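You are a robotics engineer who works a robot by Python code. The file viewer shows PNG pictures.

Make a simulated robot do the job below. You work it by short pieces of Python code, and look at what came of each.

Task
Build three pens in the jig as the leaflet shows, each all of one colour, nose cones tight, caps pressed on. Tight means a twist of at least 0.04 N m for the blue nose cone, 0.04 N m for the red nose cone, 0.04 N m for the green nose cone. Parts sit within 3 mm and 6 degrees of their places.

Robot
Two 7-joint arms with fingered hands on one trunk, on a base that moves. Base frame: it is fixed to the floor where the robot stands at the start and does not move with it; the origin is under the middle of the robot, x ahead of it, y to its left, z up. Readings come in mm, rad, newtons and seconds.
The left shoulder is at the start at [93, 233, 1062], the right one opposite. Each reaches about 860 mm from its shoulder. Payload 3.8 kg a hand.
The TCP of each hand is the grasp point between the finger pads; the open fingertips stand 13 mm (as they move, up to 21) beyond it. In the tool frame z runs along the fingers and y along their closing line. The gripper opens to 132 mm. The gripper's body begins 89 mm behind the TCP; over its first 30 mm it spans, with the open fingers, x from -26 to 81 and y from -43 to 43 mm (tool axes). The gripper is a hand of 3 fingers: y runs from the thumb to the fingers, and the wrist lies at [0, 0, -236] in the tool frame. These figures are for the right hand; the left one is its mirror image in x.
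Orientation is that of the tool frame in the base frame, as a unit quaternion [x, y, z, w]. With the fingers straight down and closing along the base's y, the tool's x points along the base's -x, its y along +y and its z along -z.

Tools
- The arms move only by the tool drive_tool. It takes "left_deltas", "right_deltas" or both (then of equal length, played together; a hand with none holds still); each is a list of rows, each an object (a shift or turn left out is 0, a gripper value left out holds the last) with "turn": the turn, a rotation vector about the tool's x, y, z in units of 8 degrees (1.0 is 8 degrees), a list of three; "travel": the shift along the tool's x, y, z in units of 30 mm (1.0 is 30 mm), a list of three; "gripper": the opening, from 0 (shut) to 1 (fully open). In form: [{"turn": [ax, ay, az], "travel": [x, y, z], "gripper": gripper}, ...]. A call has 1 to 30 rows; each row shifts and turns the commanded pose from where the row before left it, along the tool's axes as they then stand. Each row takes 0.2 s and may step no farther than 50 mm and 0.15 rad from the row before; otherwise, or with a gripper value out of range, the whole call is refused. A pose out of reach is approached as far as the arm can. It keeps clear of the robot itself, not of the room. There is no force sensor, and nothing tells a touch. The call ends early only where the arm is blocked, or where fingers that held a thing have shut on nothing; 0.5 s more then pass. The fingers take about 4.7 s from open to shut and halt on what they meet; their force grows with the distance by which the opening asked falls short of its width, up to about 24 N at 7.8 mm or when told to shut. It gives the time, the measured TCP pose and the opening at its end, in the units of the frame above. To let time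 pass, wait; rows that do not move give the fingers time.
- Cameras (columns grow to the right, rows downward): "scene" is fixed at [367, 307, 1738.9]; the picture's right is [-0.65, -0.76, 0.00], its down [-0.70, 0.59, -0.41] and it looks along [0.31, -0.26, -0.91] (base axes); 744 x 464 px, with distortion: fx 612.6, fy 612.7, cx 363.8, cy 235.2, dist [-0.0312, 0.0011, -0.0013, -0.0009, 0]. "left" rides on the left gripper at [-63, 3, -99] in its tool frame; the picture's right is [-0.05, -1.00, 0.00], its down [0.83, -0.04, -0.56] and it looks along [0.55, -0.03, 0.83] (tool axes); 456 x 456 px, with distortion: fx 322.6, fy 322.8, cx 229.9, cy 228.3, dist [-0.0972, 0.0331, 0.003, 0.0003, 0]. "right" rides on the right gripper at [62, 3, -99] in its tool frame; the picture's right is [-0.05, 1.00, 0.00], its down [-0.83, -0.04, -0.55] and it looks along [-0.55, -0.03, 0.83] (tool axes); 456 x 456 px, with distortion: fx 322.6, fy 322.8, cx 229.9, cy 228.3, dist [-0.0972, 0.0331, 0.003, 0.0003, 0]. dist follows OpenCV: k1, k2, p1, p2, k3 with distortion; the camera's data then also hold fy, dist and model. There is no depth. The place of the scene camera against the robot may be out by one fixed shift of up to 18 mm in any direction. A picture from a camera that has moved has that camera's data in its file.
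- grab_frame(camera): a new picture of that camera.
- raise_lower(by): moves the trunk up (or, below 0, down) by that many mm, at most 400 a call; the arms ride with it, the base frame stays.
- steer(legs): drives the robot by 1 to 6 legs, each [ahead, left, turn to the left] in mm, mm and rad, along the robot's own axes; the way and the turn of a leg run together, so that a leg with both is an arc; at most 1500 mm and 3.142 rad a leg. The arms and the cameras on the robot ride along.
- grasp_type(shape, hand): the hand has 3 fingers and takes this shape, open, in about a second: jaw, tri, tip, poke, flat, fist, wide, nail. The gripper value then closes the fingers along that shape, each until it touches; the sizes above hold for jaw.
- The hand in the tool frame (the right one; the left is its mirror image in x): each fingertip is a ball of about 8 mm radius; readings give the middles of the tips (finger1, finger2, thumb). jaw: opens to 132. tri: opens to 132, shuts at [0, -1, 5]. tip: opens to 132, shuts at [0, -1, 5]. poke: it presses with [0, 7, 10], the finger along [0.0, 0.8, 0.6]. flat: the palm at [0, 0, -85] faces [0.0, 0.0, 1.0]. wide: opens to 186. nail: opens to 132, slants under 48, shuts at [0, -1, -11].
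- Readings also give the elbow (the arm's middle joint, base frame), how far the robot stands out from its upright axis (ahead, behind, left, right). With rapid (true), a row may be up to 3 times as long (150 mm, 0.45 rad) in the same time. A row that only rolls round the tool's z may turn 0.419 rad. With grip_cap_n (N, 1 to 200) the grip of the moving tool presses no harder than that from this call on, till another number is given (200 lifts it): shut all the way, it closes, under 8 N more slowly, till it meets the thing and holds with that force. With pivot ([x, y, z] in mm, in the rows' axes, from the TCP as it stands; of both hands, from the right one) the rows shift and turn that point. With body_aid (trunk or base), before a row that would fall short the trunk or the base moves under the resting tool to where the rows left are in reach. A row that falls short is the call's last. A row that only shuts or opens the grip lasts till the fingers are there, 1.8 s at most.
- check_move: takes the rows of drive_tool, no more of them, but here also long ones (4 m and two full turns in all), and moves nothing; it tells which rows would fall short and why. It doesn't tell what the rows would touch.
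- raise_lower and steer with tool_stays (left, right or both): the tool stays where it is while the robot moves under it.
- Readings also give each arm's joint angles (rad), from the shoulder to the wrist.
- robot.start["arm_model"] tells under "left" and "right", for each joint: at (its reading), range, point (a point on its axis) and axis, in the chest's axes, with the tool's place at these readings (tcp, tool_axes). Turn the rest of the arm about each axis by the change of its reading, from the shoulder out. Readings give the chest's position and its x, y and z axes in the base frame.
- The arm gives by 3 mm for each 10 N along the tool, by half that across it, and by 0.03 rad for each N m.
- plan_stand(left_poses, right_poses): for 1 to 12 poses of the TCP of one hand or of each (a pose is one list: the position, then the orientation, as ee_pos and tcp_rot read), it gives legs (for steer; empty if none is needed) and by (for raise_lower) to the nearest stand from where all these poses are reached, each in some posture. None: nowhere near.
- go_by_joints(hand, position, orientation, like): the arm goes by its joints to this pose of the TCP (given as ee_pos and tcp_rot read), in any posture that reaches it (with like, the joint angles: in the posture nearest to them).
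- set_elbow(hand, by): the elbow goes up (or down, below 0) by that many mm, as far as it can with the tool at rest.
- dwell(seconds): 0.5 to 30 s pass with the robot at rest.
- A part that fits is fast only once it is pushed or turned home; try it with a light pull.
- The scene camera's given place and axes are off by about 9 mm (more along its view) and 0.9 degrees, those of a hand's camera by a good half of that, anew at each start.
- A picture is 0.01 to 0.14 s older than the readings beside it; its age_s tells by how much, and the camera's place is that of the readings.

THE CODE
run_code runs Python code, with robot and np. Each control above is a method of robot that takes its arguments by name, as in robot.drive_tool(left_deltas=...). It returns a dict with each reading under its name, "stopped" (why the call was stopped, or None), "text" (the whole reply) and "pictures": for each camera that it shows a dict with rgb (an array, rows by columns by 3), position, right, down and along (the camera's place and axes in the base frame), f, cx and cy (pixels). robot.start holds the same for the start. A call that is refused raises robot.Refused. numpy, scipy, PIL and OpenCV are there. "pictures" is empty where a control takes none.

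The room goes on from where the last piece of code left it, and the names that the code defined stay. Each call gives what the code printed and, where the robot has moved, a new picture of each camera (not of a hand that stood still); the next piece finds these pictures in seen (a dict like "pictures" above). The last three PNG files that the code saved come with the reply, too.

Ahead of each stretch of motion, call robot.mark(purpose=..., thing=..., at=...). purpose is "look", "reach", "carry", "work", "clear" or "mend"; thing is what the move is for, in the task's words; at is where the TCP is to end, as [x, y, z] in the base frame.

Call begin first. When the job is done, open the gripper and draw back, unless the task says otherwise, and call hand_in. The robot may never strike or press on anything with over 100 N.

Request:
begin()

```text
The code runs in /workdir/runs/start0.
clock: 0.0
left_ee_pos: [367.1, 241.6, 1078.1]
left_tcp_rot: [0.0, 1.0, 0.0, -0.001]
left_gripper_width: 131.9
left_shape: jaw
left_fingertips: [[-12.8, 73.7, 4.8], [12.1, 73.8, 4.5], [0.3, -75.0, 3.8]]
left_joint angles: [2.217, 1.503, -0.876, 2.049, -0.93, 2.011, -0.305]
left_elbow: [265.5, 485.7, 1170.1]
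right_ee_pos: [292.4, -81.3, 1125.2]
right_tcp_rot: [0.0, 1.0, 0.001, 0.001]
right_gripper_width: 132.1
right_shape: jaw
right_fingertips: [[12.3, 73.8, 5.5], [-12.5, 73.7, 4.6], [-0.2, -75.2, 4.3]]
right_joint angles: [2.428, 0.932, -0.761, 1.986, 2.346, -2.011, 0.34]
right_elbow: [357.7, -336.4, 1219.8]
trunk travel left (down, up): [-353.0, 129.0]
robot x, y, heading: [1.2, 1.8, 0.0]
stands out: [455.0, 280.0, 554.0, 405.0]
chest position: [46.4, 0.2, 1050.8]
chest axes: [[0.876, 0.0, -0.4822], [0.0, 1.0, 0.0], [0.4822, 0.0, 0.876]]
at 0 s; pictures: scene, right, left
```

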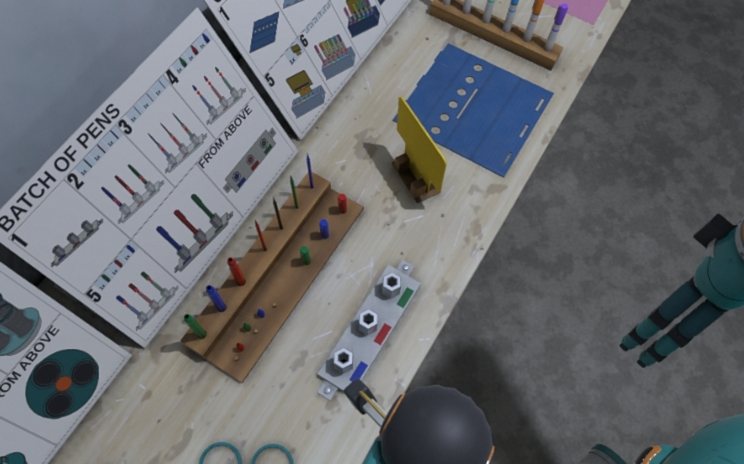

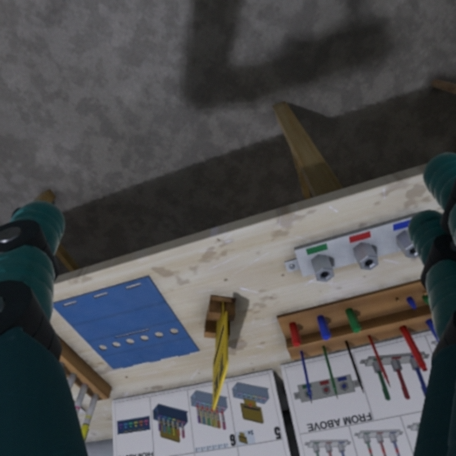

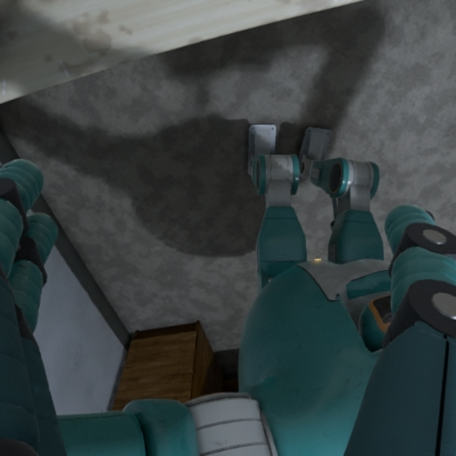

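```python
from PIL import Image
import cv2, json
print(robot.start.keys())
P=robot.start['pictures']
for k,v in P.items():
    print(k,{a:(b if a!='rgb' else b.shape) for a,b in v.items()})
print(json.dumps(robot.start['arm_model']))
def crop(img,x0,y0,x1,y1,s,name):
    im=Image.fromarray(img[y0:y1,x0:x1]).resize((int((x1-x0)*s),int((y1-y0)*s)),Image.BICUBIC); im.save(name)
sc=P['scene']['rgb']
crop(sc,0,0,310,360,4,'a.png')
crop(sc,170,140,440,410,4.5,'b.png')
```

```text
dict_keys(['stopped', 'text', 'clock', 'left_ee_pos', 'left_tcp_rot', 'left_gripper_width', 'left_shape', 'left_fingertips', 'left_joint angles', 'left_elbow', 'right_ee_pos', 'right_tcp_rot', 'right_gripper_width', 'right_shape', 'right_fingertips', 'right_joint angles', 'right_elbow', 'trunk travel left (down, up)', 'robot x, y, heading', 'stands out', 'chest position', 'chest axes', 'pictures', 'arm_model'])
scene {'position': array([ 367. ,  307. , 1738.9]), 'right': array([-0.6467, -0.7627,  0.    ]), 'down': array([-0.697 ,  0.5911, -0.4059]), 'along': array([ 0.3096, -0.2625, -0.9139]), 'f': 612.6, 'cx': 363.8, 'cy': 235.2, 'fy': 612.7, 'dist': array([-0.0312,  0.0011, -0.0013, -0.0009,  0.    ]), 'model': 'radial', 'age_s': 0.104, 'rgb': (464, 744, 3)}
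right {'position': array([ 230.7,  -77.5, 1223.5]), 'right': array([ 5.210e-02,  9.987e-01, -8.000e-04]), 'down': array([ 0.8306, -0.0429,  0.5553]), 'along': array([ 0.5545, -0.0296, -0.8317]), 'f': 322.6, 'cx': 229.9, 'cy': 228.3, 'fy': 322.8, 'dist': array([-0.0972,  0.0331,  0.003 ,  0.0003,  0.    ]), 'model': 'radial', 'age_s': 0.044, 'rgb': (456, 456, 3)}
left {'position': array([ 429.7,  243.8, 1177.2]), 'right': array([ 5.370e-02, -9.986e-01,  7.000e-04]), 'down': array([-0.8298, -0.0442,  0.5564]), 'along': array([-0.5555, -0.0304, -0.8309]), 'f': 322.6, 'cx': 229.9, 'cy': 228.3, 'fy': 322.8, 'dist': array([-0.0972,  0.0331,  0.003 ,  0.0003,  0.    ]), 'model': 'radial', 'age_s': 0.029, 'rgb': (456, 456, 3)}
{"left": {"at": [2.21604, 1.50273, -0.87563, 2.04919, -0.93009, 2.00992, -0.30526], "range": [[-1.15192, 2.96706], [-0.40143, 2.56563], [-2.56563, 2.56563], [0.03491, 2.51327], [-2.86234, 2.86234], [-2.00713, 2.00713], [-3.00197, 3.00197]], "point": [[20.0, 173.9, 0.0], [36.3, 233.3, 31.2], [64.1, 313.3, 77.9], [134.5, 484.0, 211.0], [147.9, 416.2, 282.9], [154.7, 241.6, 385.0], [181.3, 241.5, 336.8]], "axis": [[0.0, -0.9553, -0.2955], [-0.6014, -0.2361, 0.7633], [-0.2875, -0.8274, -0.4825], [0.9393, -0.145, -0.311], [-0.034, 0.8626, -0.5048], [0.8353, 0.3018, 0.4596], [-0.4823, 0.0007, 0.876]], "slides": [false, false, false, false, false, false, false], "tcp": [268.7, 241.4, 178.0], "tool_axes": [[-0.876, -0.0014, -0.4823], [-0.0009, 1.0, -0.0013], [0.4823, -0.0007, -0.876]]}, "right": {"at": [2.42775, 0.93166, -0.76166, 1.98671, 2.34642, -2.0101, 0.33982], "range": [[-1.15192, 2.96706], [-0.40143, 2.56563], [-2.56563, 2.56563], [0.03491, 2.51327], [-2.86234, 2.86234], [-2.00713, 2.00713], [-3.00197, 3.00197]], "point": [[20.0, -173.9, 0.0], [33.4, -232.3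, 34.2], [84.5, -269.5, 107.5], [195.4, -333.5, 295.6], [161.6, -253.5, 344.6], [66.6, -80.9, 390.5], [93.1, -80.9, 342.4]], "axis": [[0.0, -0.9553, 0.2955], [0.7559, -0.1935, -0.6255], [0.5284, -0.3839, 0.7573], [-0.8014, -0.5199, 0.2956], [-0.4698, 0.8531, 0.2268], [0.8254, 0.3334, 0.4555], [0.4831, 0.0003, -0.8756]], "slides": [false, false, false, false, false, false, false], "tcp": [180.7, -80.8, 183.6], "tool_axes": [[-0.8756, -0.0001, -0.4831], [-0.0003, 1.0, 0.0002], [0.4831, 0.0003, -0.8756]]}}
at 0 s; pictures: a.png, b.png
```

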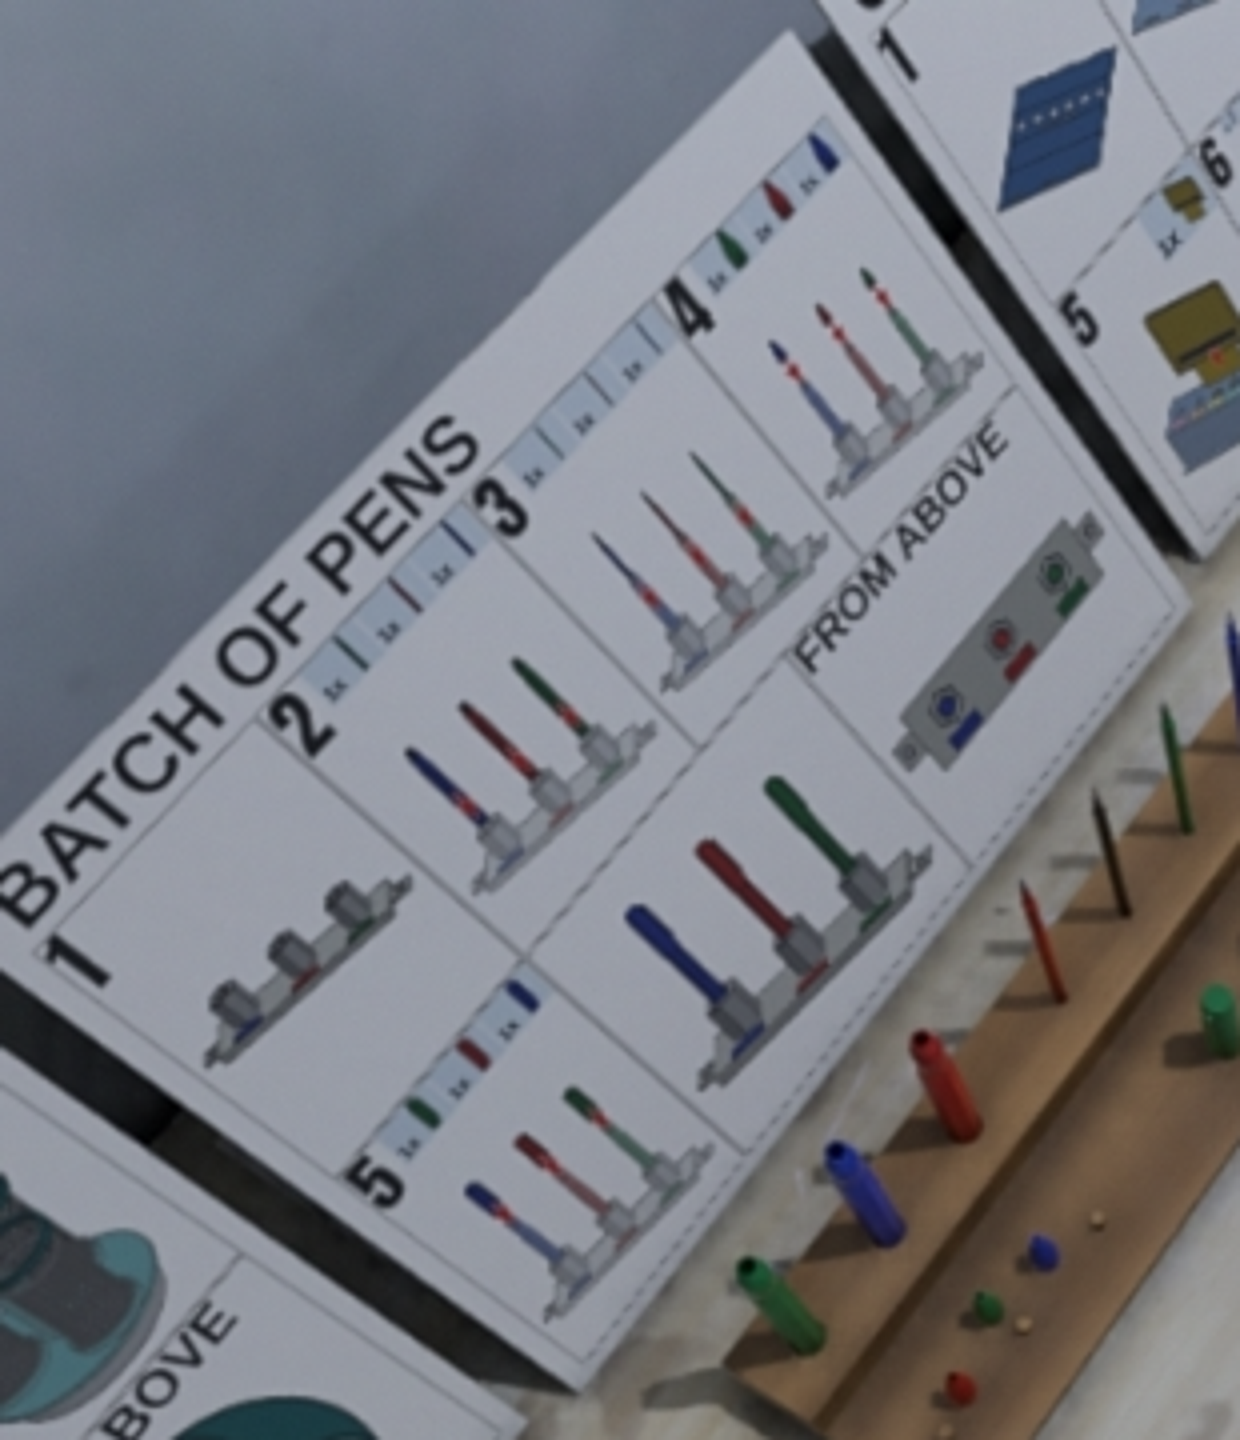

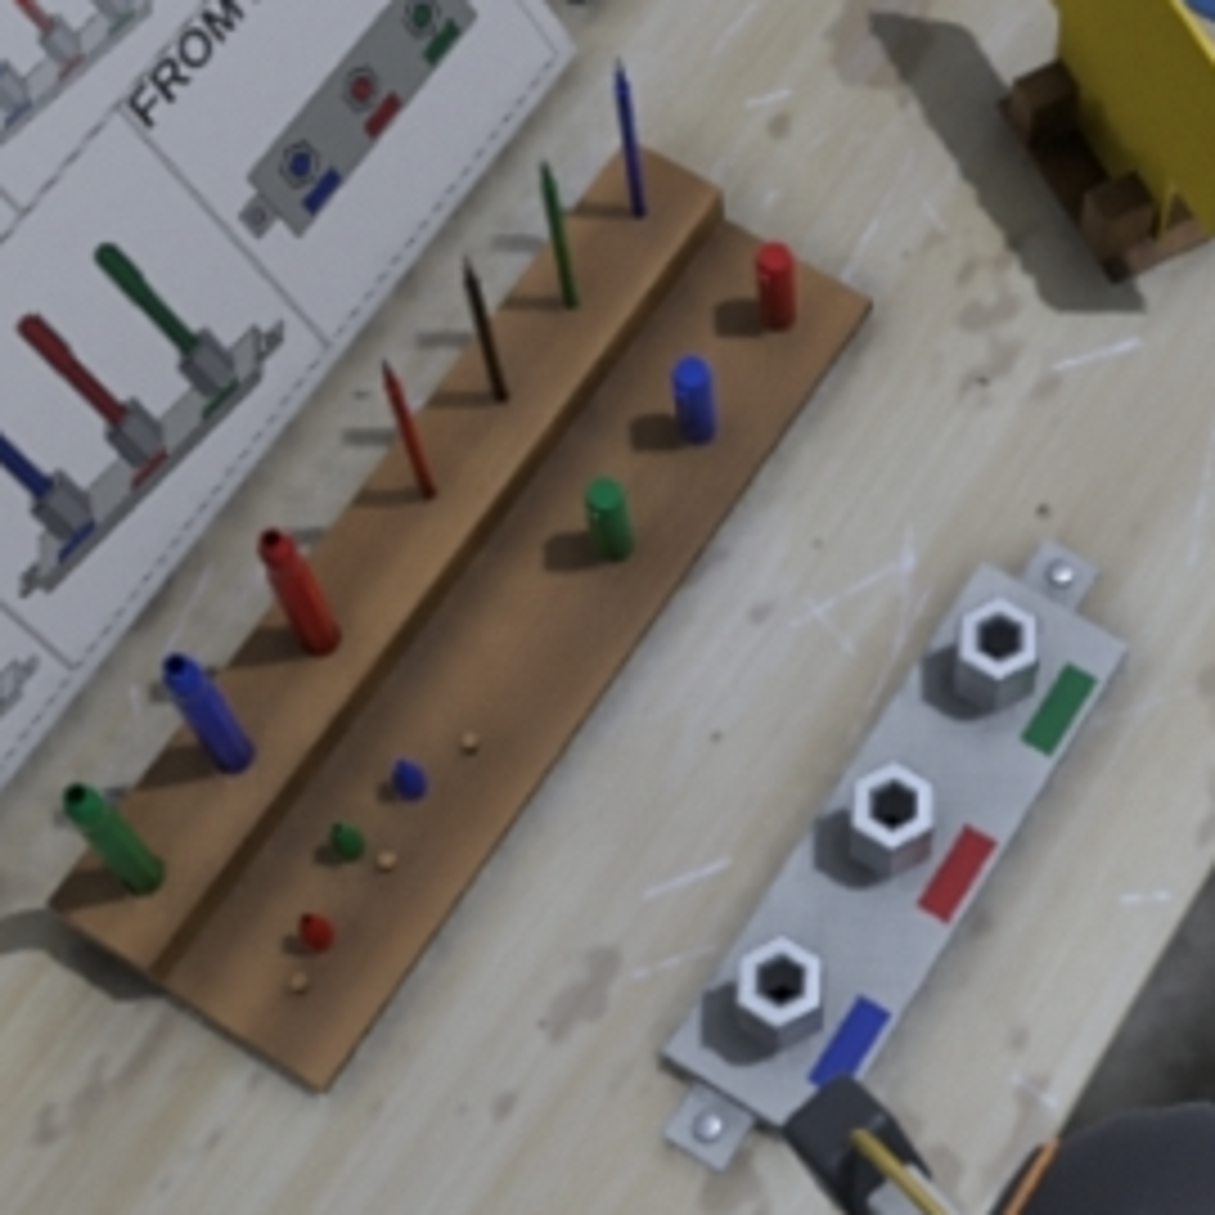

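```python
from scipy.spatial.transform import Rotation as Rot
def grab(cam,n=1):
    acc=None
    for i in range(n):
        r=robot.grab_frame(camera=cam); p=r['pictures'][cam]
        acc=p['rgb'].astype(float) if acc is None else acc+p['rgb']
    p=dict(p); p['rgb']=np.clip(acc/n+0.5,0,255).astype(np.uint8); p['r']={k:v for k,v in r.items() if k!='pictures'}
    return p
S0=grab('scene',8); R0=grab('right',8)
print(S0['r']['text'])
print({k:v for k,v in S0.items() if k not in('rgb','r')})
def crop(img,x0,y0,x1,y1,s,name,gain=1.0):
    a=np.clip(img[y0:y1,x0:x1].astype(float)*gain,0,255).astype(np.uint8)
    im=Image.fromarray(a).resize((int((x1-x0)*s),int((y1-y0)*s)),Image.LANCZOS); im.save(name)
crop(S0['rgb'],170,240,300,390,8,'a.png',1.3)
crop(R0['rgb'],256,200,456,456,5,'b.png',1.3)
crop(S0['rgb'],305,250,435,405,8,'c.png',1.2)
```

```text
taken
{'position': array([ 367. ,  307. , 1738.9]), 'right': array([-0.6467, -0.7627,  0.    ]), 'down': array([-0.697 ,  0.5911, -0.4059]), 'along': array([ 0.3096, -0.2625, -0.9139]), 'f': 612.6, 'cx': 363.8, 'cy': 235.2, 'fy': 612.7, 'dist': array([-0.0312,  0.0011, -0.0013, -0.0009,  0.    ]), 'model': 'radial', 'age_s': 0.104}
at 0 s; pictures: a.png, b.png, c.png
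```

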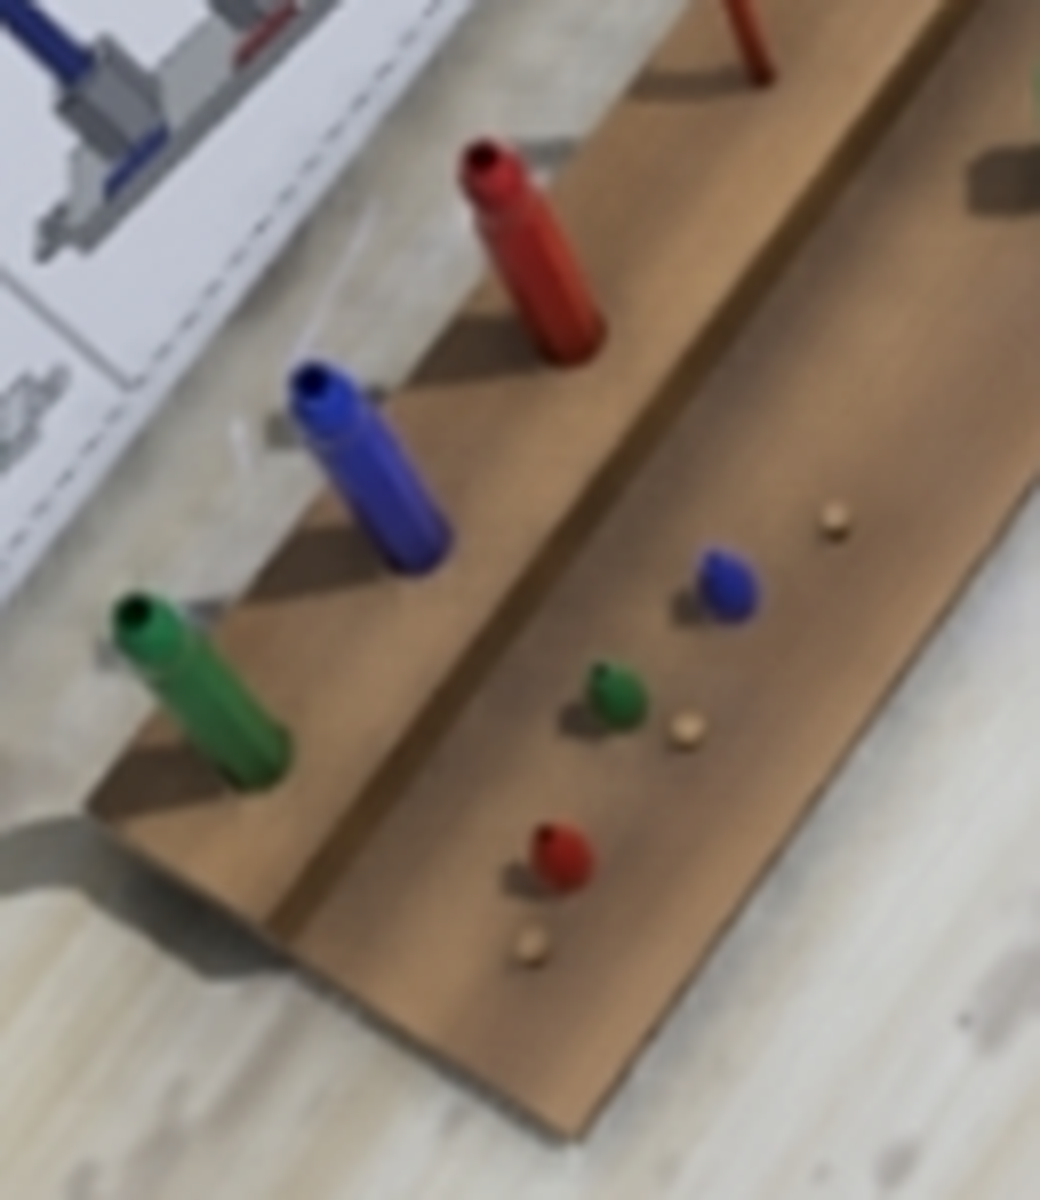

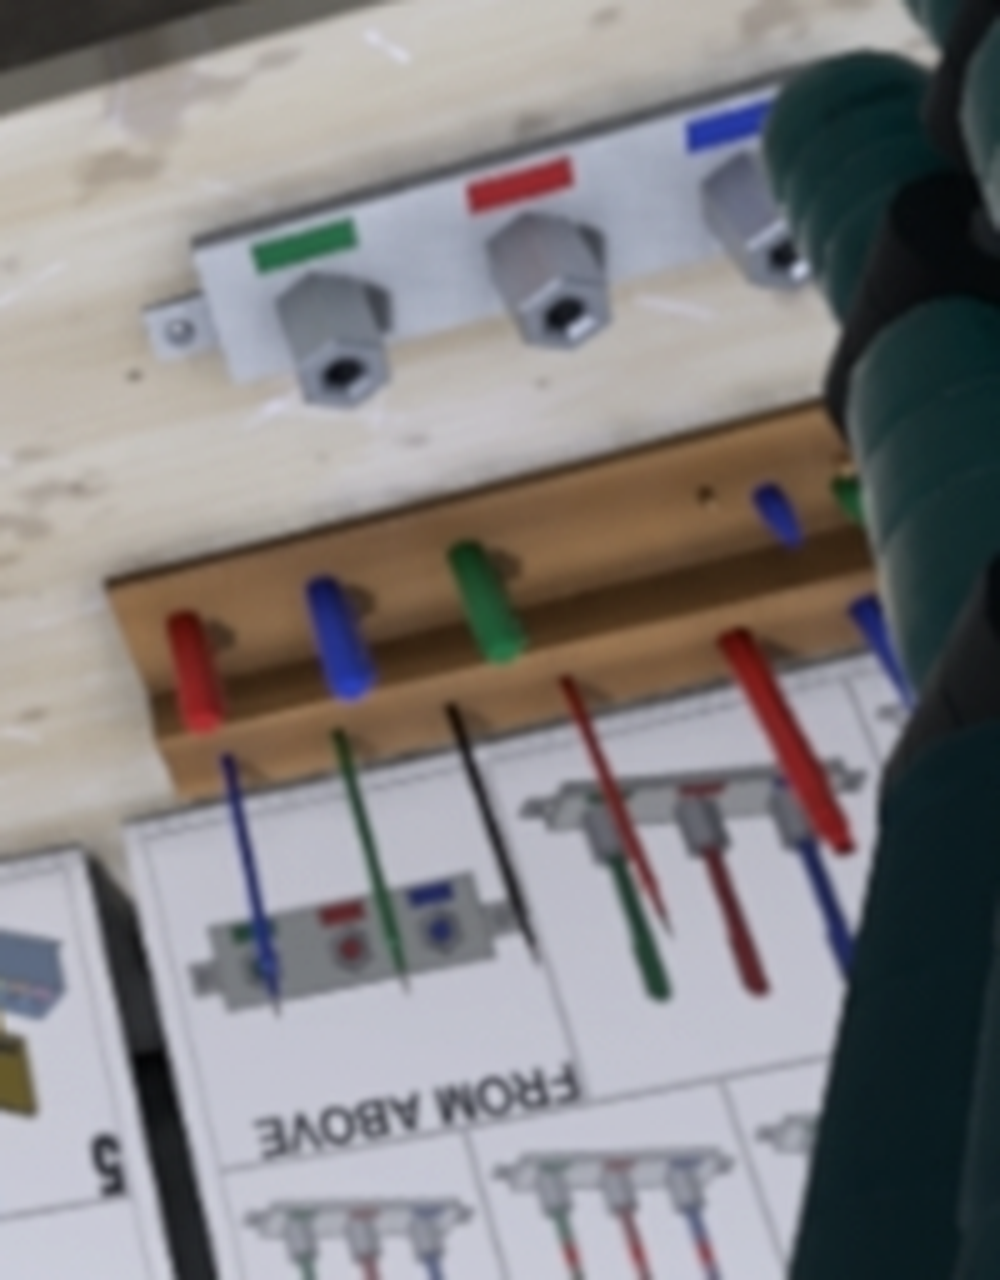

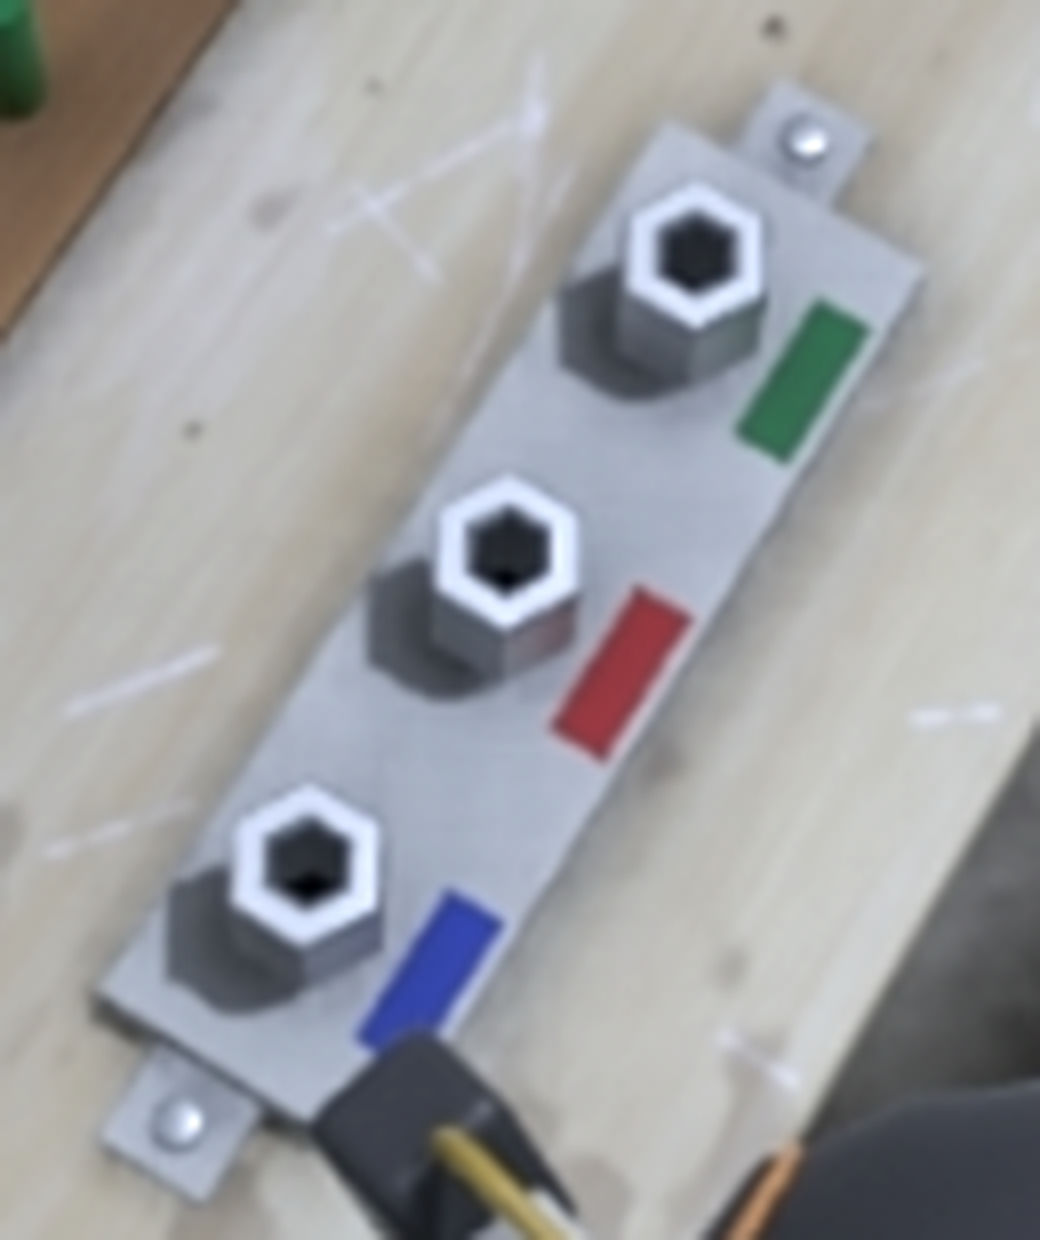

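```python
np.set_printoptions(precision=2,suppress=True,linewidth=160)
def Kd(p): return np.array([[p['f'],0,p['cx']],[0,p['fy'],p['cy']],[0,0,1.]]),np.array(p['dist'],float)
def Rc(p):
    M=np.array([p['right'],p['down'],p['along']]).T
    u,s,vt=np.linalg.svd(M); return u@vt
def ray(p,uv):
    K,d=Kd(p)
    n=cv2.undistortPointsIter(np.array([[uv]],float),K,d,None,None,(3,50,1e-10))[0,0]
    v=Rc(p)@np.array([n[0],n[1],1]); return np.array(p['position'],float),v/np.linalg.norm(v)
def proj(p,X):
    K,d=Kd(p); X=np.atleast_2d(np.array(X,float))
    c=(X-p['position'])@Rc(p)
    uv=cv2.projectPoints(c,np.zeros(3),np.zeros(3),K,d)[0][:,0]
    return uv if len(uv)>1 else uv[0]
def tri(obs):
    A=np.zeros((3,3));b=np.zeros(3);rs=[ray(p,uv) for p,uv in obs]
    for o,v in rs:
        M=np.eye(3)-np.outer(v,v);A+=M;b+=M@o
    X=np.linalg.solve(A,b)
    return X,[round(float(np.linalg.norm(np.cross(X-o,v))),2) for o,v in rs]
def onz(p,uv,z):
    o,v=ray(p,uv); return o+v*(z-o[2])/v[2]
def c2p(x0,y0,s): return lambda u,v:(x0+(u+.5)/s-.5,y0+(v+.5)/s-.5)
a=c2p(170,240,8); b=c2p(256,200,5); c=c2p(305,250,8); d=c2p(170,140,4.5)
pairs={'screwR':(c(806,141),b(178,330)),'sockG':(c(696,252),b(345,375)),'sockR':(c(507,549),b(566,317)),'sockB':(c(306,861),b(788,258)),
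'labG':(c(802,381),b(305,246)),'labR':(c(621,673),b(521,185)),'jigcorner':(c(926,266),b(194,247)),
'barRtop':(a(483,157),b(838,848)),'barRbase':(a(574,335),b(735,640)),'coneBtip':(a(712,558),b(793,543)),'coneBbase':(a(732,597),b(769,497)),'peg':(a(835,517),b(708,500)),
'capRtop':(d(774,260),b(204,718)),'capBtop':(d(692,374),b(352,683)),'capGtop':(d(604,495),b(504,645)),
'refBtip':(d(618,58),b(279,1015)),'refGtip':(d(544,160),b(408,990)),'refKtip':(d(467,257),b(538,962)),'refRtip':(d(386,360),b(671,936)),
'refBbase':(d(639,213),b(227,757)),'refRbase':(d(429,493),b(567,680)),'rackcorner':(d(872,303),b(107,586)),'rackup':(d(722,190),b(160,742))}
for k,(u,v) in pairs.items(): print(k,*tri([(S0,u),(R0,v)]))
```

```text
screwR [603.88  14.39 785.32] [4.43, 4.43]
sockG [589.1   60.8  829.44] [3.44, 3.44]
sockR [566.87 129.08 831.4 ] [3.27, 3.27]
sockB [545.74 196.72 832.02] [3.75, 3.75]
labG [563.31  53.05 793.16] [3.49, 3.49]
labR [540.75 121.68 795.14] [2.88, 2.88]
jigcorner [565.76  16.18 788.59] [3.0, 3.0]
barRtop [749.94 238.36 907.53] [5.28, 5.28]
barRbase [748.12 239.59 817.58] [5.48, 5.48]
coneBtip [692.46 246.54 818.62] [5.07, 5.07]
coneBbase [691.1  246.97 796.45] [5.05, 5.05]
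peg [690.24 221.66 797.63] [4.48, 4.48]
capRtop [752.12  26.4  837.83] [6.09, 6.09]
capBtop [734.7   79.86 838.79] [5.05, 5.05]
capGtop [717.75 134.   838.62] [4.37, 4.37]
refBtip [810.62  43.92 924.13] [5.96, 5.96]
refGtip [794.93  88.24 925.23] [6.11, 6.11]
refKtip [781.6  131.47 925.32] [5.03, 5.03]
refRtip [767.86 175.04 926.3 ] [4.77, 4.77]
refBbase [811.86  44.73 813.31] [6.81, 6.81]
refRbase [769.15 176.87 816.11] [5.63, 5.63]
rackcorner [734.46  -5.71 786.86] [5.6, 5.6]
rackup [797.75  15.37 815.18] [6.17, 6.17]
at 0 s; pictures: none, as the robot has not moved
```

```python
for uv in [(631,0),(520,192),(410,381)]: print('edge S',onz(S0,uv,780))
for uv in [(60,284),(250,224),(420,174)]: print('edge R',onz(R0,uv,780))
for uv in [(281,104),(46,192),(436,83)]: print('leg foot',onz(R0,uv,0))
print('leaflet br',*tri([(S0,(297.5,150.5)),(R0,b(125,826))]))
print('leaflet grid',*tri([(S0,(1015/4,387/4)),(R0,b(222,1168))]))
print('leaflet grid2',*tri([(S0,(857/4,555/4)),(R0,b(465,1130))]))
print('yellow top',*tri([(S0,(400,97)),(R0,(213,412))]),*tri([(S0,(444,166)),(R0,(226,348))]))
crop(S0['rgb'],580,190,744,400,6,'a.png',1.6)
crop(R0['rgb'],0,0,456,456,2.6,'b.png',1.4)
L0=grab('left',4)
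crop(L0['rgb'],0,0,456,456,2.6,'c.png',1.6)
def Rdown(yaw_deg): return Rot.from_euler('z',yaw_deg,degrees=True).as_matrix()@np.diag([-1.,1,-1])
def q(R): return [float(x) for x in Rot.from_matrix(R).as_quat()]
pts=[[589,61,960],[546,197,960],[589,61,1040],[546,197,1040],[715,345,900],[811,44,900],[811,44,960],[660,320,800],[752,26,830]]
for hand in ('left','right'):
    r=robot.plan_stand(**{hand+'_poses':[p+q(Rdown(17.7)) for p in pts]}); print(hand,r['text'])
```

```text
edge S [ 740.1  -742.24  780.  ]
edge S [ 576.54 -233.76  780.  ]
edge S [456.44 137.06 780.  ]
edge R [ 637.6  -427.06  780.  ]
edge R [519.62 -59.94 780.  ]
edge R [440.87 202.7  780.  ]
leg foot [506.29  95.43   0.  ]
leg foot [ 812.76 -913.8     0.  ]
leg foot [445.73 663.53   0.  ]
leaflet br [900.31   9.7  786.13] [7.12, 7.12]
leaflet grid [959.34  38.81 912.08] [7.94, 7.94]
leaflet grid2 [933.23 136.51 913.16] [7.0, 7.0]
yellow top [ 784.15 -128.1   946.62] [9.06, 9.06] [ 656.85 -103.84  914.09] [2.8, 2.8]
left legs: [[225.0, -150.0, 0.0]]
by: 0.0
right legs: [[225.0, 225.0, 0.0], [0.0, 0.0, 0.262]]
by: 0.0
at 0 s; pictures: scene, a.png, b.png, c.png
```

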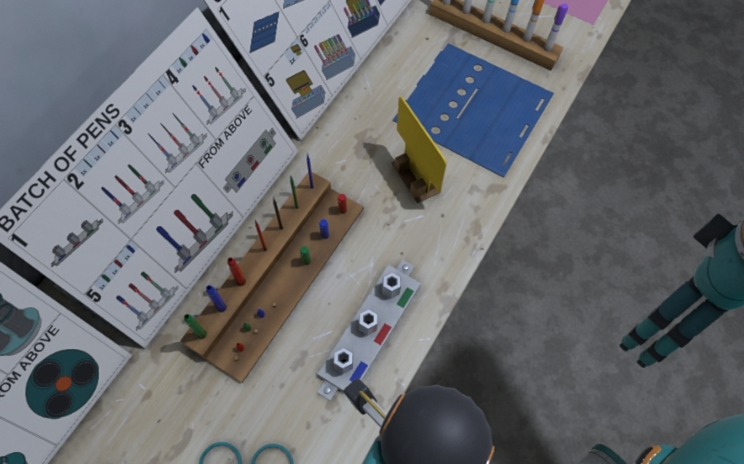

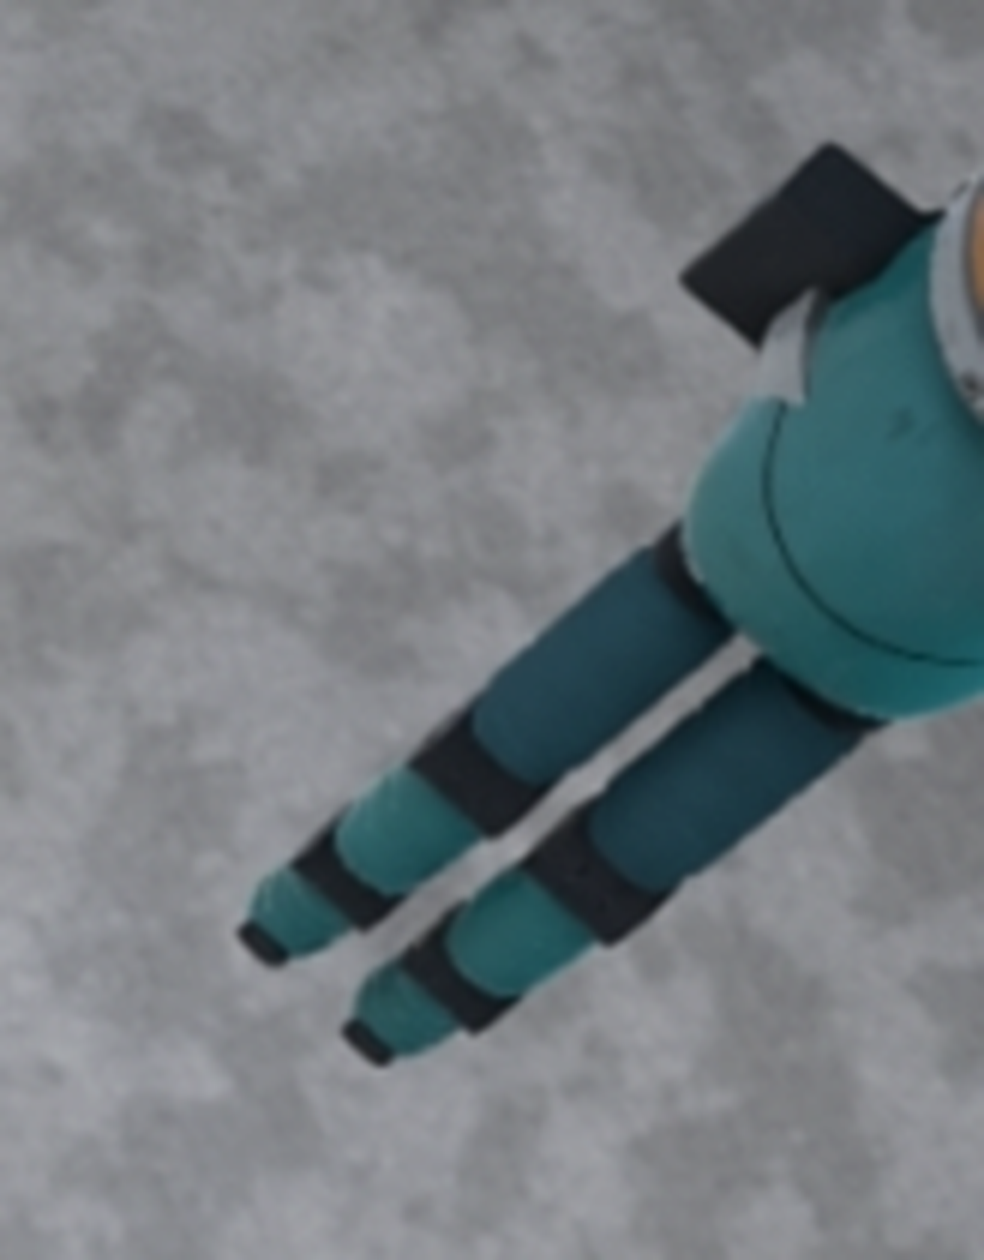

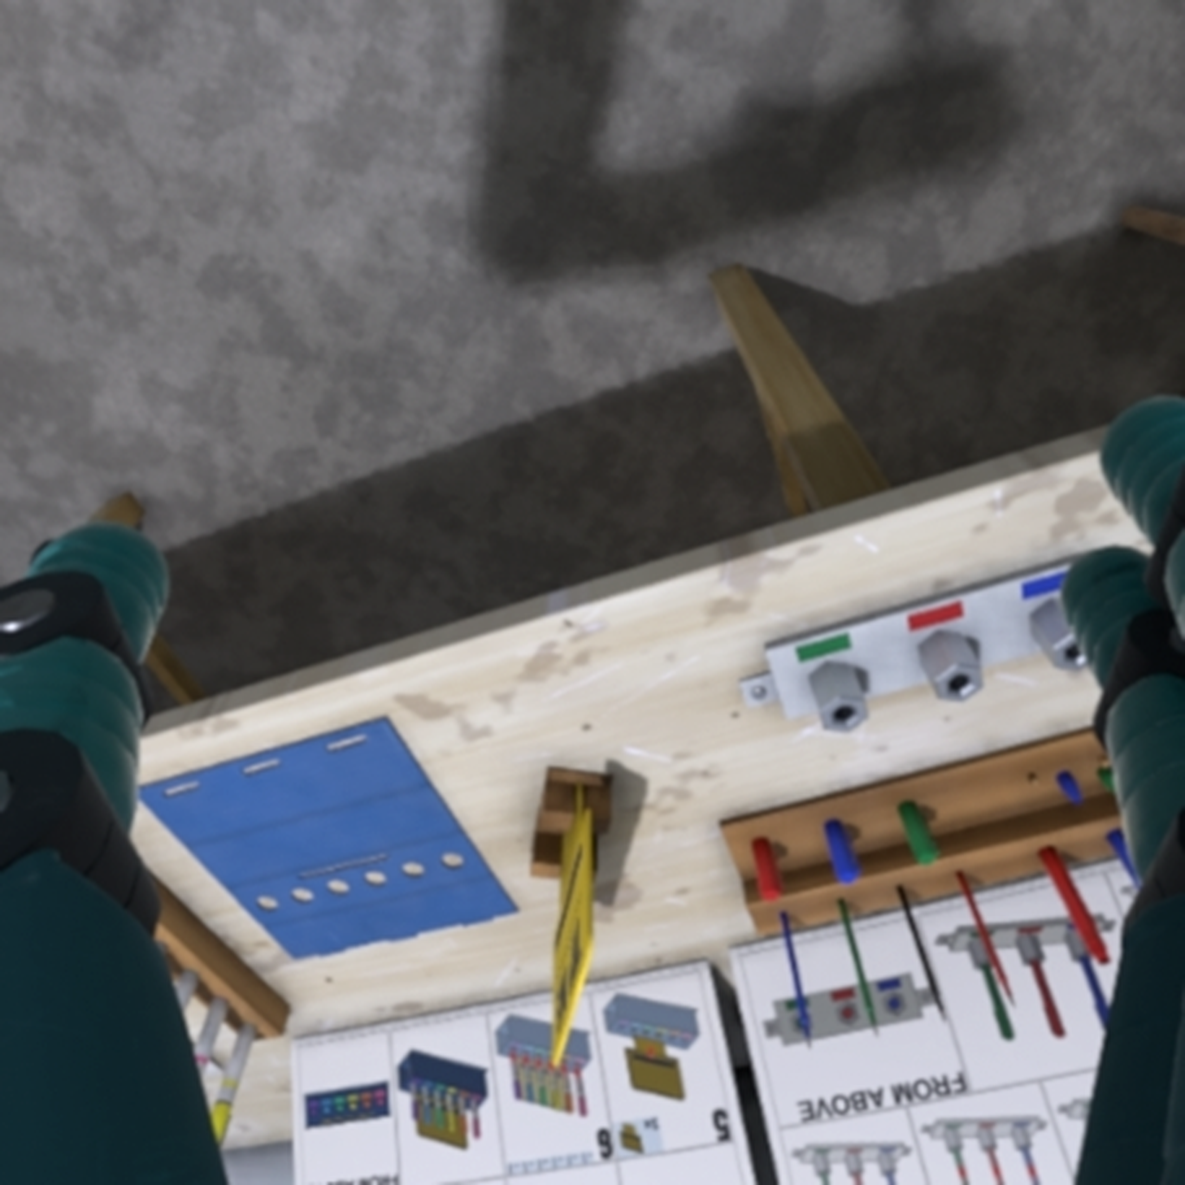

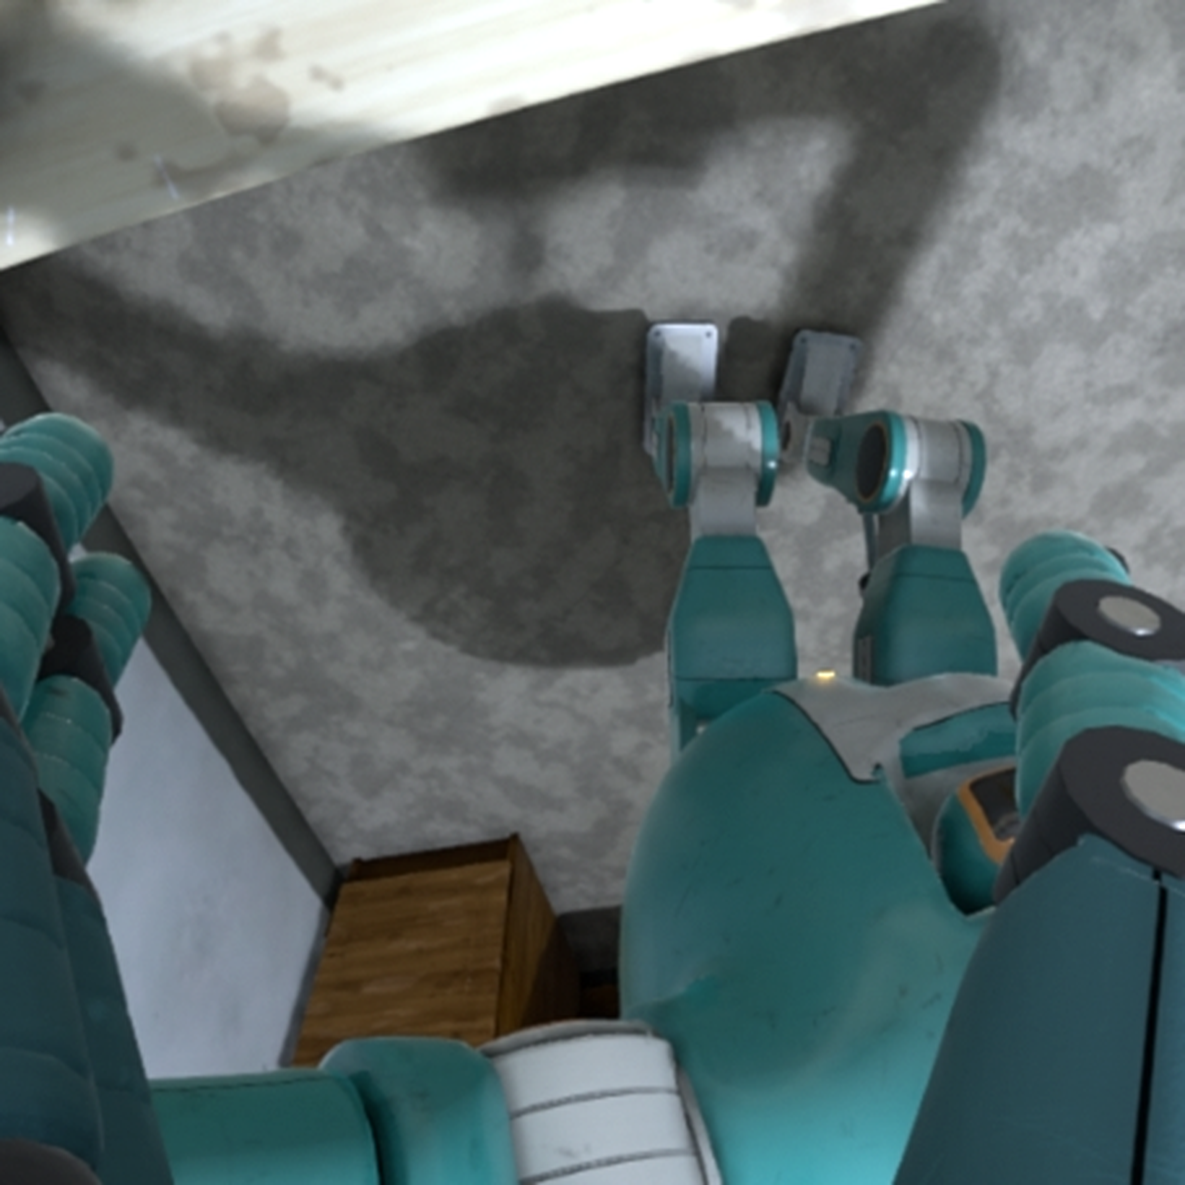

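```python
from scipy.optimize import least_squares
AM=robot.start['arm_model']
TH=np.radians(17.8); RT=Rot.from_euler('z',TH).as_matrix()
def T2B(p): return RT@np.array(p,float)
def B2T(p): return RT.T@np.array(p,float)
def fk(hand,qj):
    m=AM[hand]; R=np.eye(3); t=np.zeros(3); pts=[]
    for i in range(7):
        p=np.array(m['point'][i]); ax=np.array(m['axis'][i]); ax=ax/np.linalg.norm(ax)
        pts.append(R@p+t)
        Ri=Rot.from_rotvec(ax*(qj[i]-m['at'][i])).as_matrix()
        t=t+R@(p-Ri@p); R=R@Ri
    return R@np.array(m['tcp'])+t, R@np.array(m['tool_axes']).T, pts
CH0=np.array(robot.start['chest position']); CA0=np.array(robot.start['chest axes']).T
def ik(hand,p,R,cp,cR,q0=None):
    m=AM[hand]; lo,hi=np.array(m['range']).T
    q0=np.clip(np.array(m['at'] if q0 is None else q0),lo+1e-3,hi-1e-3)
    pc=cR.T@(p-cp); Rc_=cR.T@R; mid=(lo+hi)/2; half=(hi-lo)/2
    def f(x):
        a,b,_=fk(hand,x)
        return np.r_[a-pc,200*Rot.from_matrix(b@Rc_.T).as_rotvec(),1.0*((x-mid)/half)**3,0.2*(x-q0)]
    s=least_squares(f,q0,bounds=(lo,hi)); a,b,pts=fk(hand,s.x)
    return s.x,np.linalg.norm(s.fun[:6]),cR@pts[3]+cp
def Rv(yaw): return Rdown(17.8+yaw)          # fingers down, yaw against the table
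def Rp(yaw,pitch):                            # right hand, camera on top, pointing yaw/pitch-down
    y=np.radians(17.8+yaw);p=np.radians(pitch)
    z=np.array([np.cos(y)*np.cos(p),np.sin(y)*np.cos(p),-np.sin(p)]); x=np.array([np.cos(y)*np.sin(p),np.sin(y)*np.sin(p),np.cos(p)])
    return np.array([x,np.cross(z,x),z]).T
for sn,st in [(190,-110),(210,-130)]:
    cp=T2B([sn,st,0])+RT@CH0; cR=RT@CA0
    print('stand',sn,st)
    for nm,p in dict(barG=[786,110,890],barGup=[786,110,960],barR=[786,-2,950],sB=[579,20,950],sG=[579,-122,950],sGl=[579,-122,890],cone=[734,23,803],capR=[724,-205,830],capRup=[724,-205,980]).items():
        x,e,el=ik('left',T2B(p),Rv(0),cp,cR); print(' L',nm,x,round(e,1),B2T(el))
    q0=None
    for nm,(p,y,pi) in dict(refB=([786,-206,895],10,30),refR=([786,-68,895],25,30),refR2=([786,-68,895],45,30),refB2=([786,-206,895],45,30),sB=([579,20,1010],60,30),sBl=([579,20,920],60,30),sG=([579,-122,1010],60,30),sGl=([579,-122,920],60,30),obs=([540,-200,920],70,20)).items():
        x,e,el=ik('right',T2B(p),Rp(y,pi),cp,cR,q0); q0=x; print(' R',nm,x,round(e,1),B2T(el))
```

```text
stand 190 -110
 L barG [ 2.16  1.13 -1.52  1.43 -1.32  1.52 -0.82] 0.0 [ 549.46  293.01 1132.89]
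 L barGup [ 2.3   1.13 -1.55  1.35 -1.25  1.64 -0.86] 0.0 [ 543.92  283.32 1167.19]
 L barR [ 2.33  0.88 -1.55  1.28 -1.23  1.6  -0.69] 0.0 [ 576.3   210.52 1167.58]
 L sB [ 2.29  1.24 -1.32  2.19 -1.16  1.58 -0.11] 0.0 [ 520.54  313.05 1173.  ]
 L sG [ 2.39  0.79 -1.36  1.92 -1.18  1.53  0.08] 0.0 [ 577.02  177.11 1186.61]
 L sGl [ 2.29  0.76 -1.42  1.98 -1.31  1.45  0.13] 0.0 [ 588.87  175.66 1154.07]
 L cone [ 2.03  1.01 -1.51  1.66 -1.46  1.38 -0.49] 0.0 [ 571.34  268.49 1091.79]
 L capR [ 2.22  0.39 -1.53  1.17 -1.35  1.43 -0.34] 0.0 [ 599.04   64.58 1100.81]
 L capRup [ 2.47  0.41 -1.5   1.02 -1.15  1.64 -0.43] 0.0 [ 574.84   52.25 1183.84]
 R refB [ 1.02  0.27 -0.22  2.22  0.01 -1.64  1.95] 0.0 [ 459.44 -375.76  777.04]
 R refR [ 1.18  0.22 -0.43  2.02  0.1  -1.51  2.02] 0.0 [ 495.17 -340.62  804.23]
 R refR2 [ 1.23  0.5  -0.44  1.98  0.62 -1.25  1.85] 0.0 [ 517.26 -421.58  838.84]
 R refB2 [ 1.04  0.88 -0.26  2.07  0.99 -1.08  1.72] 0.0 [ 466.07 -545.5   869.08]
 R sB [ 1.68  0.51 -0.69  2.4   0.82 -1.54  2.42] 0.0 [ 591.25 -375.27  958.72]
 R sBl [ 1.32  0.4  -0.75  2.42  0.54 -1.5   2.19] 0.0 [ 531.3  -378.57  844.75]
 R sG [ 1.33  0.41 -0.01  2.51  1.18 -1.92  1.98] 19.0 [ 540.87 -395.36  860.99]
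 R sGl [ 0.95  0.21 -0.    2.51  0.95 -1.86  1.55] 27.4 [ 437.78 -369.48  762.63]
 R obs [ 0.4   1.42 -0.    2.51  1.93 -0.49  1.  ] 23.2 [ 320.52 -663.98  974.23]
stand 210 -130
 L barG [ 2.14  1.22 -1.5   1.54 -1.33  1.52 -0.8 ] 0.0 [ 552.57  296.95 1133.07]
 L barGup [ 2.29  1.22 -1.52  1.46 -1.25  1.64 -0.83] 0.0 [ 547.53  288.05 1166.04]
 L barR [ 2.32  0.98 -1.53  1.42 -1.23  1.6  -0.64] 0.0 [ 585.63  219.43 1168.8 ]
 L sB [ 2.27  1.32 -1.28  2.28 -1.14  1.59 -0.09] 0.0 [ 524.28  313.59 1169.49]
 L sG [ 2.38  0.85 -1.34  2.03 -1.17  1.53  0.14] 0.0 [ 592.55  176.81 1186.96]
 L sGl [ 2.28  0.82 -1.4   2.09 -1.31  1.45  0.18] 0.0 [ 604.8   174.65 1154.72]
 L cone [ 2.01  1.09 -1.5   1.77 -1.48  1.38 -0.46] 0.0 [ 577.89  272.47 1092.94]
 L capR [ 2.21  0.48 -1.53  1.35 -1.37  1.42 -0.25] 0.0 [ 622.4    73.55 1105.9 ]
 L capRup [ 2.46  0.51 -1.48  1.21 -1.15  1.62 -0.34] 0.0 [ 598.31   65.16 1189.97]
 R refB [ 1.01  0.19 -0.26  2.26 -0.08 -1.69  1.94] 0.0 [ 470.86 -373.33  770.  ]
 R refR [ 1.18  0.17 -0.48  2.05  0.04 -1.55  2.04] 0.0 [ 509.68 -343.96  800.45]
 R refR2 [ 1.23  0.45 -0.47  2.02  0.55 -1.3   1.9 ] 0.0 [ 535.76 -426.09  832.25]
 R refB2 [ 1.04  0.83 -0.28  2.14  0.91 -1.14  1.79] 0.0 [ 486.76 -553.81  857.37]
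 R sB [ 1.72  0.42 -0.74  2.39  0.76 -1.6   2.48] 0.0 [ 613.68 -364.66  962.09]
 R sBl [ 1.34  0.33 -0.81  2.42  0.46 -1.56  2.23] 0.0 [ 551.91 -371.01  843.18]
 R sG [ 1.4   0.31 -0.06  2.51  1.13 -2.01  2.03] 28.1 [ 569.9  -378.52  868.18]
 R sGl [ 0.98  0.02 -0.02  2.51  0.83 -2.01  1.49] 37.8 [ 450.41 -327.94  760.82]
 R obs [ 0.48  1.15 -0.    2.51  1.78 -0.74  1.1 ] 39.6 [ 346.46 -655.4   895.3 ]
at 0 s; pictures: none, as the robot has not moved
```

```python
def RpL(yaw,pitch):   # left hand, camera on top
    return Rp(yaw,pitch)@np.diag([-1.,-1,1])
for sn,st in [(185,120)]:
    cp=T2B([sn,st,0])+RT@CH0; cR=RT@CA0
    print('stand',sn,st)
    for nm,p in dict(barG=[786,110,890],barGup=[786,110,960],barR=[786,-2,950],sB=[579,20,950],sG=[579,-122,950],sGl=[579,-122,890],cone=[734,85,803],capR=[724,-205,830],capRup=[724,-205,980]).items():
        x,e,el=ik('right',T2B(p),Rv(0),cp,cR); print(' R',nm,x,round(e,1),B2T(el))
    q0=None
    for nm,(p,R) in dict(obs=([505,85,925],Rp(-58,60)),refR=([786,-68,895],RpL(-45,30)),sR=([579,-50,1010],RpL(-55,30)),sRl=([579,-50,920],RpL(-55,30)),refG=([786,-159,895],RpL(-22,30)),sG=([579,-122,1010],RpL(-50,30)),sGl=([579,-122,920],RpL(-50,30)),refB=([786,-206,895],RpL(-45,30)),sB=([579,20,1010],RpL(-70,30)),sBl=([579,20,920],RpL(-70,30))).items():
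        x,e,el=ik('left',T2B(p),R,cp,cR,q0); q0=x; print(' L',nm,x,round(e,1),B2T(el))
r=robot.check_move(right_deltas=[{'travel':[-3,0,3]}]); print(r)
```

```text
stand 185 120
 R barG [ 2.22  0.6  -1.45  1.11  1.78 -1.57 -0.59] 0.0 [ 596.56 -121.29 1119.09]
 R barGup [ 2.34  0.6  -1.45  1.02  1.86 -1.68 -0.64] 0.0 [ 587.54 -110.21 1156.83]
 R barR [ 2.28  0.9  -1.47  1.27  1.86 -1.65 -0.71] 0.0 [ 572.43 -209.11 1155.86]
 R sB [ 2.29  1.14 -1.3   2.13  1.97 -1.58 -0.05] 0.0 [ 535.76 -275.5  1170.86]
 R sG [ 2.13  1.59 -1.22  2.23  1.97 -1.65 -0.42] 0.0 [ 434.58 -381.54 1151.51]
 R sGl [ 1.98  1.59 -1.25  2.3   1.83 -1.53 -0.39] 0.0 [ 438.17 -385.77 1130.72]
 R cone [ 2.06  0.74 -1.47  1.48  1.66 -1.43 -0.39] 0.0 [ 595.34 -177.1  1078.12]
 R capR [ 1.87  1.44 -1.37  1.7   1.71 -1.45 -0.89] 0.0 [ 475.25 -367.83 1098.46]
 R capRup [ 2.24  1.45 -1.43  1.57  1.87 -1.73 -0.94] 0.0 [ 470.55 -353.58 1160.48]
 L obs [ 1.83  0.67 -0.81  2.51 -1.81  1.72  2.68] 0.1 [ 593.76  417.92 1018.27]
 L refR [ 1.98  0.57 -1.38  1.68 -2.55  0.83 -0.4 ] 0.0 [ 601.41  371.79 1041.52]
 L sR [ 2.15  0.66 -1.16  2.3  -2.35  1.26 -0.24] 0.0 [ 596.93  383.69 1108.97]
 L sRl [ 1.92  0.59 -1.29  2.33 -2.65  1.27 -0.24] 0.0 [ 599.6   382.74 1026.21]
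 L refG [ 2.31  0.1  -1.67  1.22 -2.42  1.07  0.1 ] 0.0 [ 561.85  202.06 1099.25]
 L sG [ 2.33  0.43 -1.29  2.08 -2.37  1.27 -0.07] 0.0 [ 585.6   299.35 1147.46]
 L sGl [ 2.21  0.37 -1.47  2.1  -2.62  1.26  0.05] 0.0 [ 593.5   289.19 1096.54]
 L refB [ 2.18  0.15 -1.54  1.15 -2.41  0.69 -0.35] 0.0 [ 575.51  225.42 1067.36]
 L sB [ 1.82  0.93 -0.87  2.4  -2.04  1.02 -0.79] 0.0 [ 571.18  492.6  1044.32]
 L sBl [ 1.43  0.76 -0.81  2.42 -2.3   1.11 -0.98] 0.0 [543.64 483.46 916.77]
{'stopped': None, 'text': 'every row is in reach\nright fingertips at the last pose, as now bent (base frame): [[371.0, -7.0, 1031.0], [395.0, -7.0, 1031.0], [383.0, -156.0, 1032.0]]', 'every row is in reach': '', 'right fingertips at the last pose, as now bent (base frame)': [[371.0, -7.0, 1031.0], [395.0, -7.0, 1031.0], [383.0, -156.0, 1032.0]], 'pictures': {}}
at 0 s; pictures: scene
```

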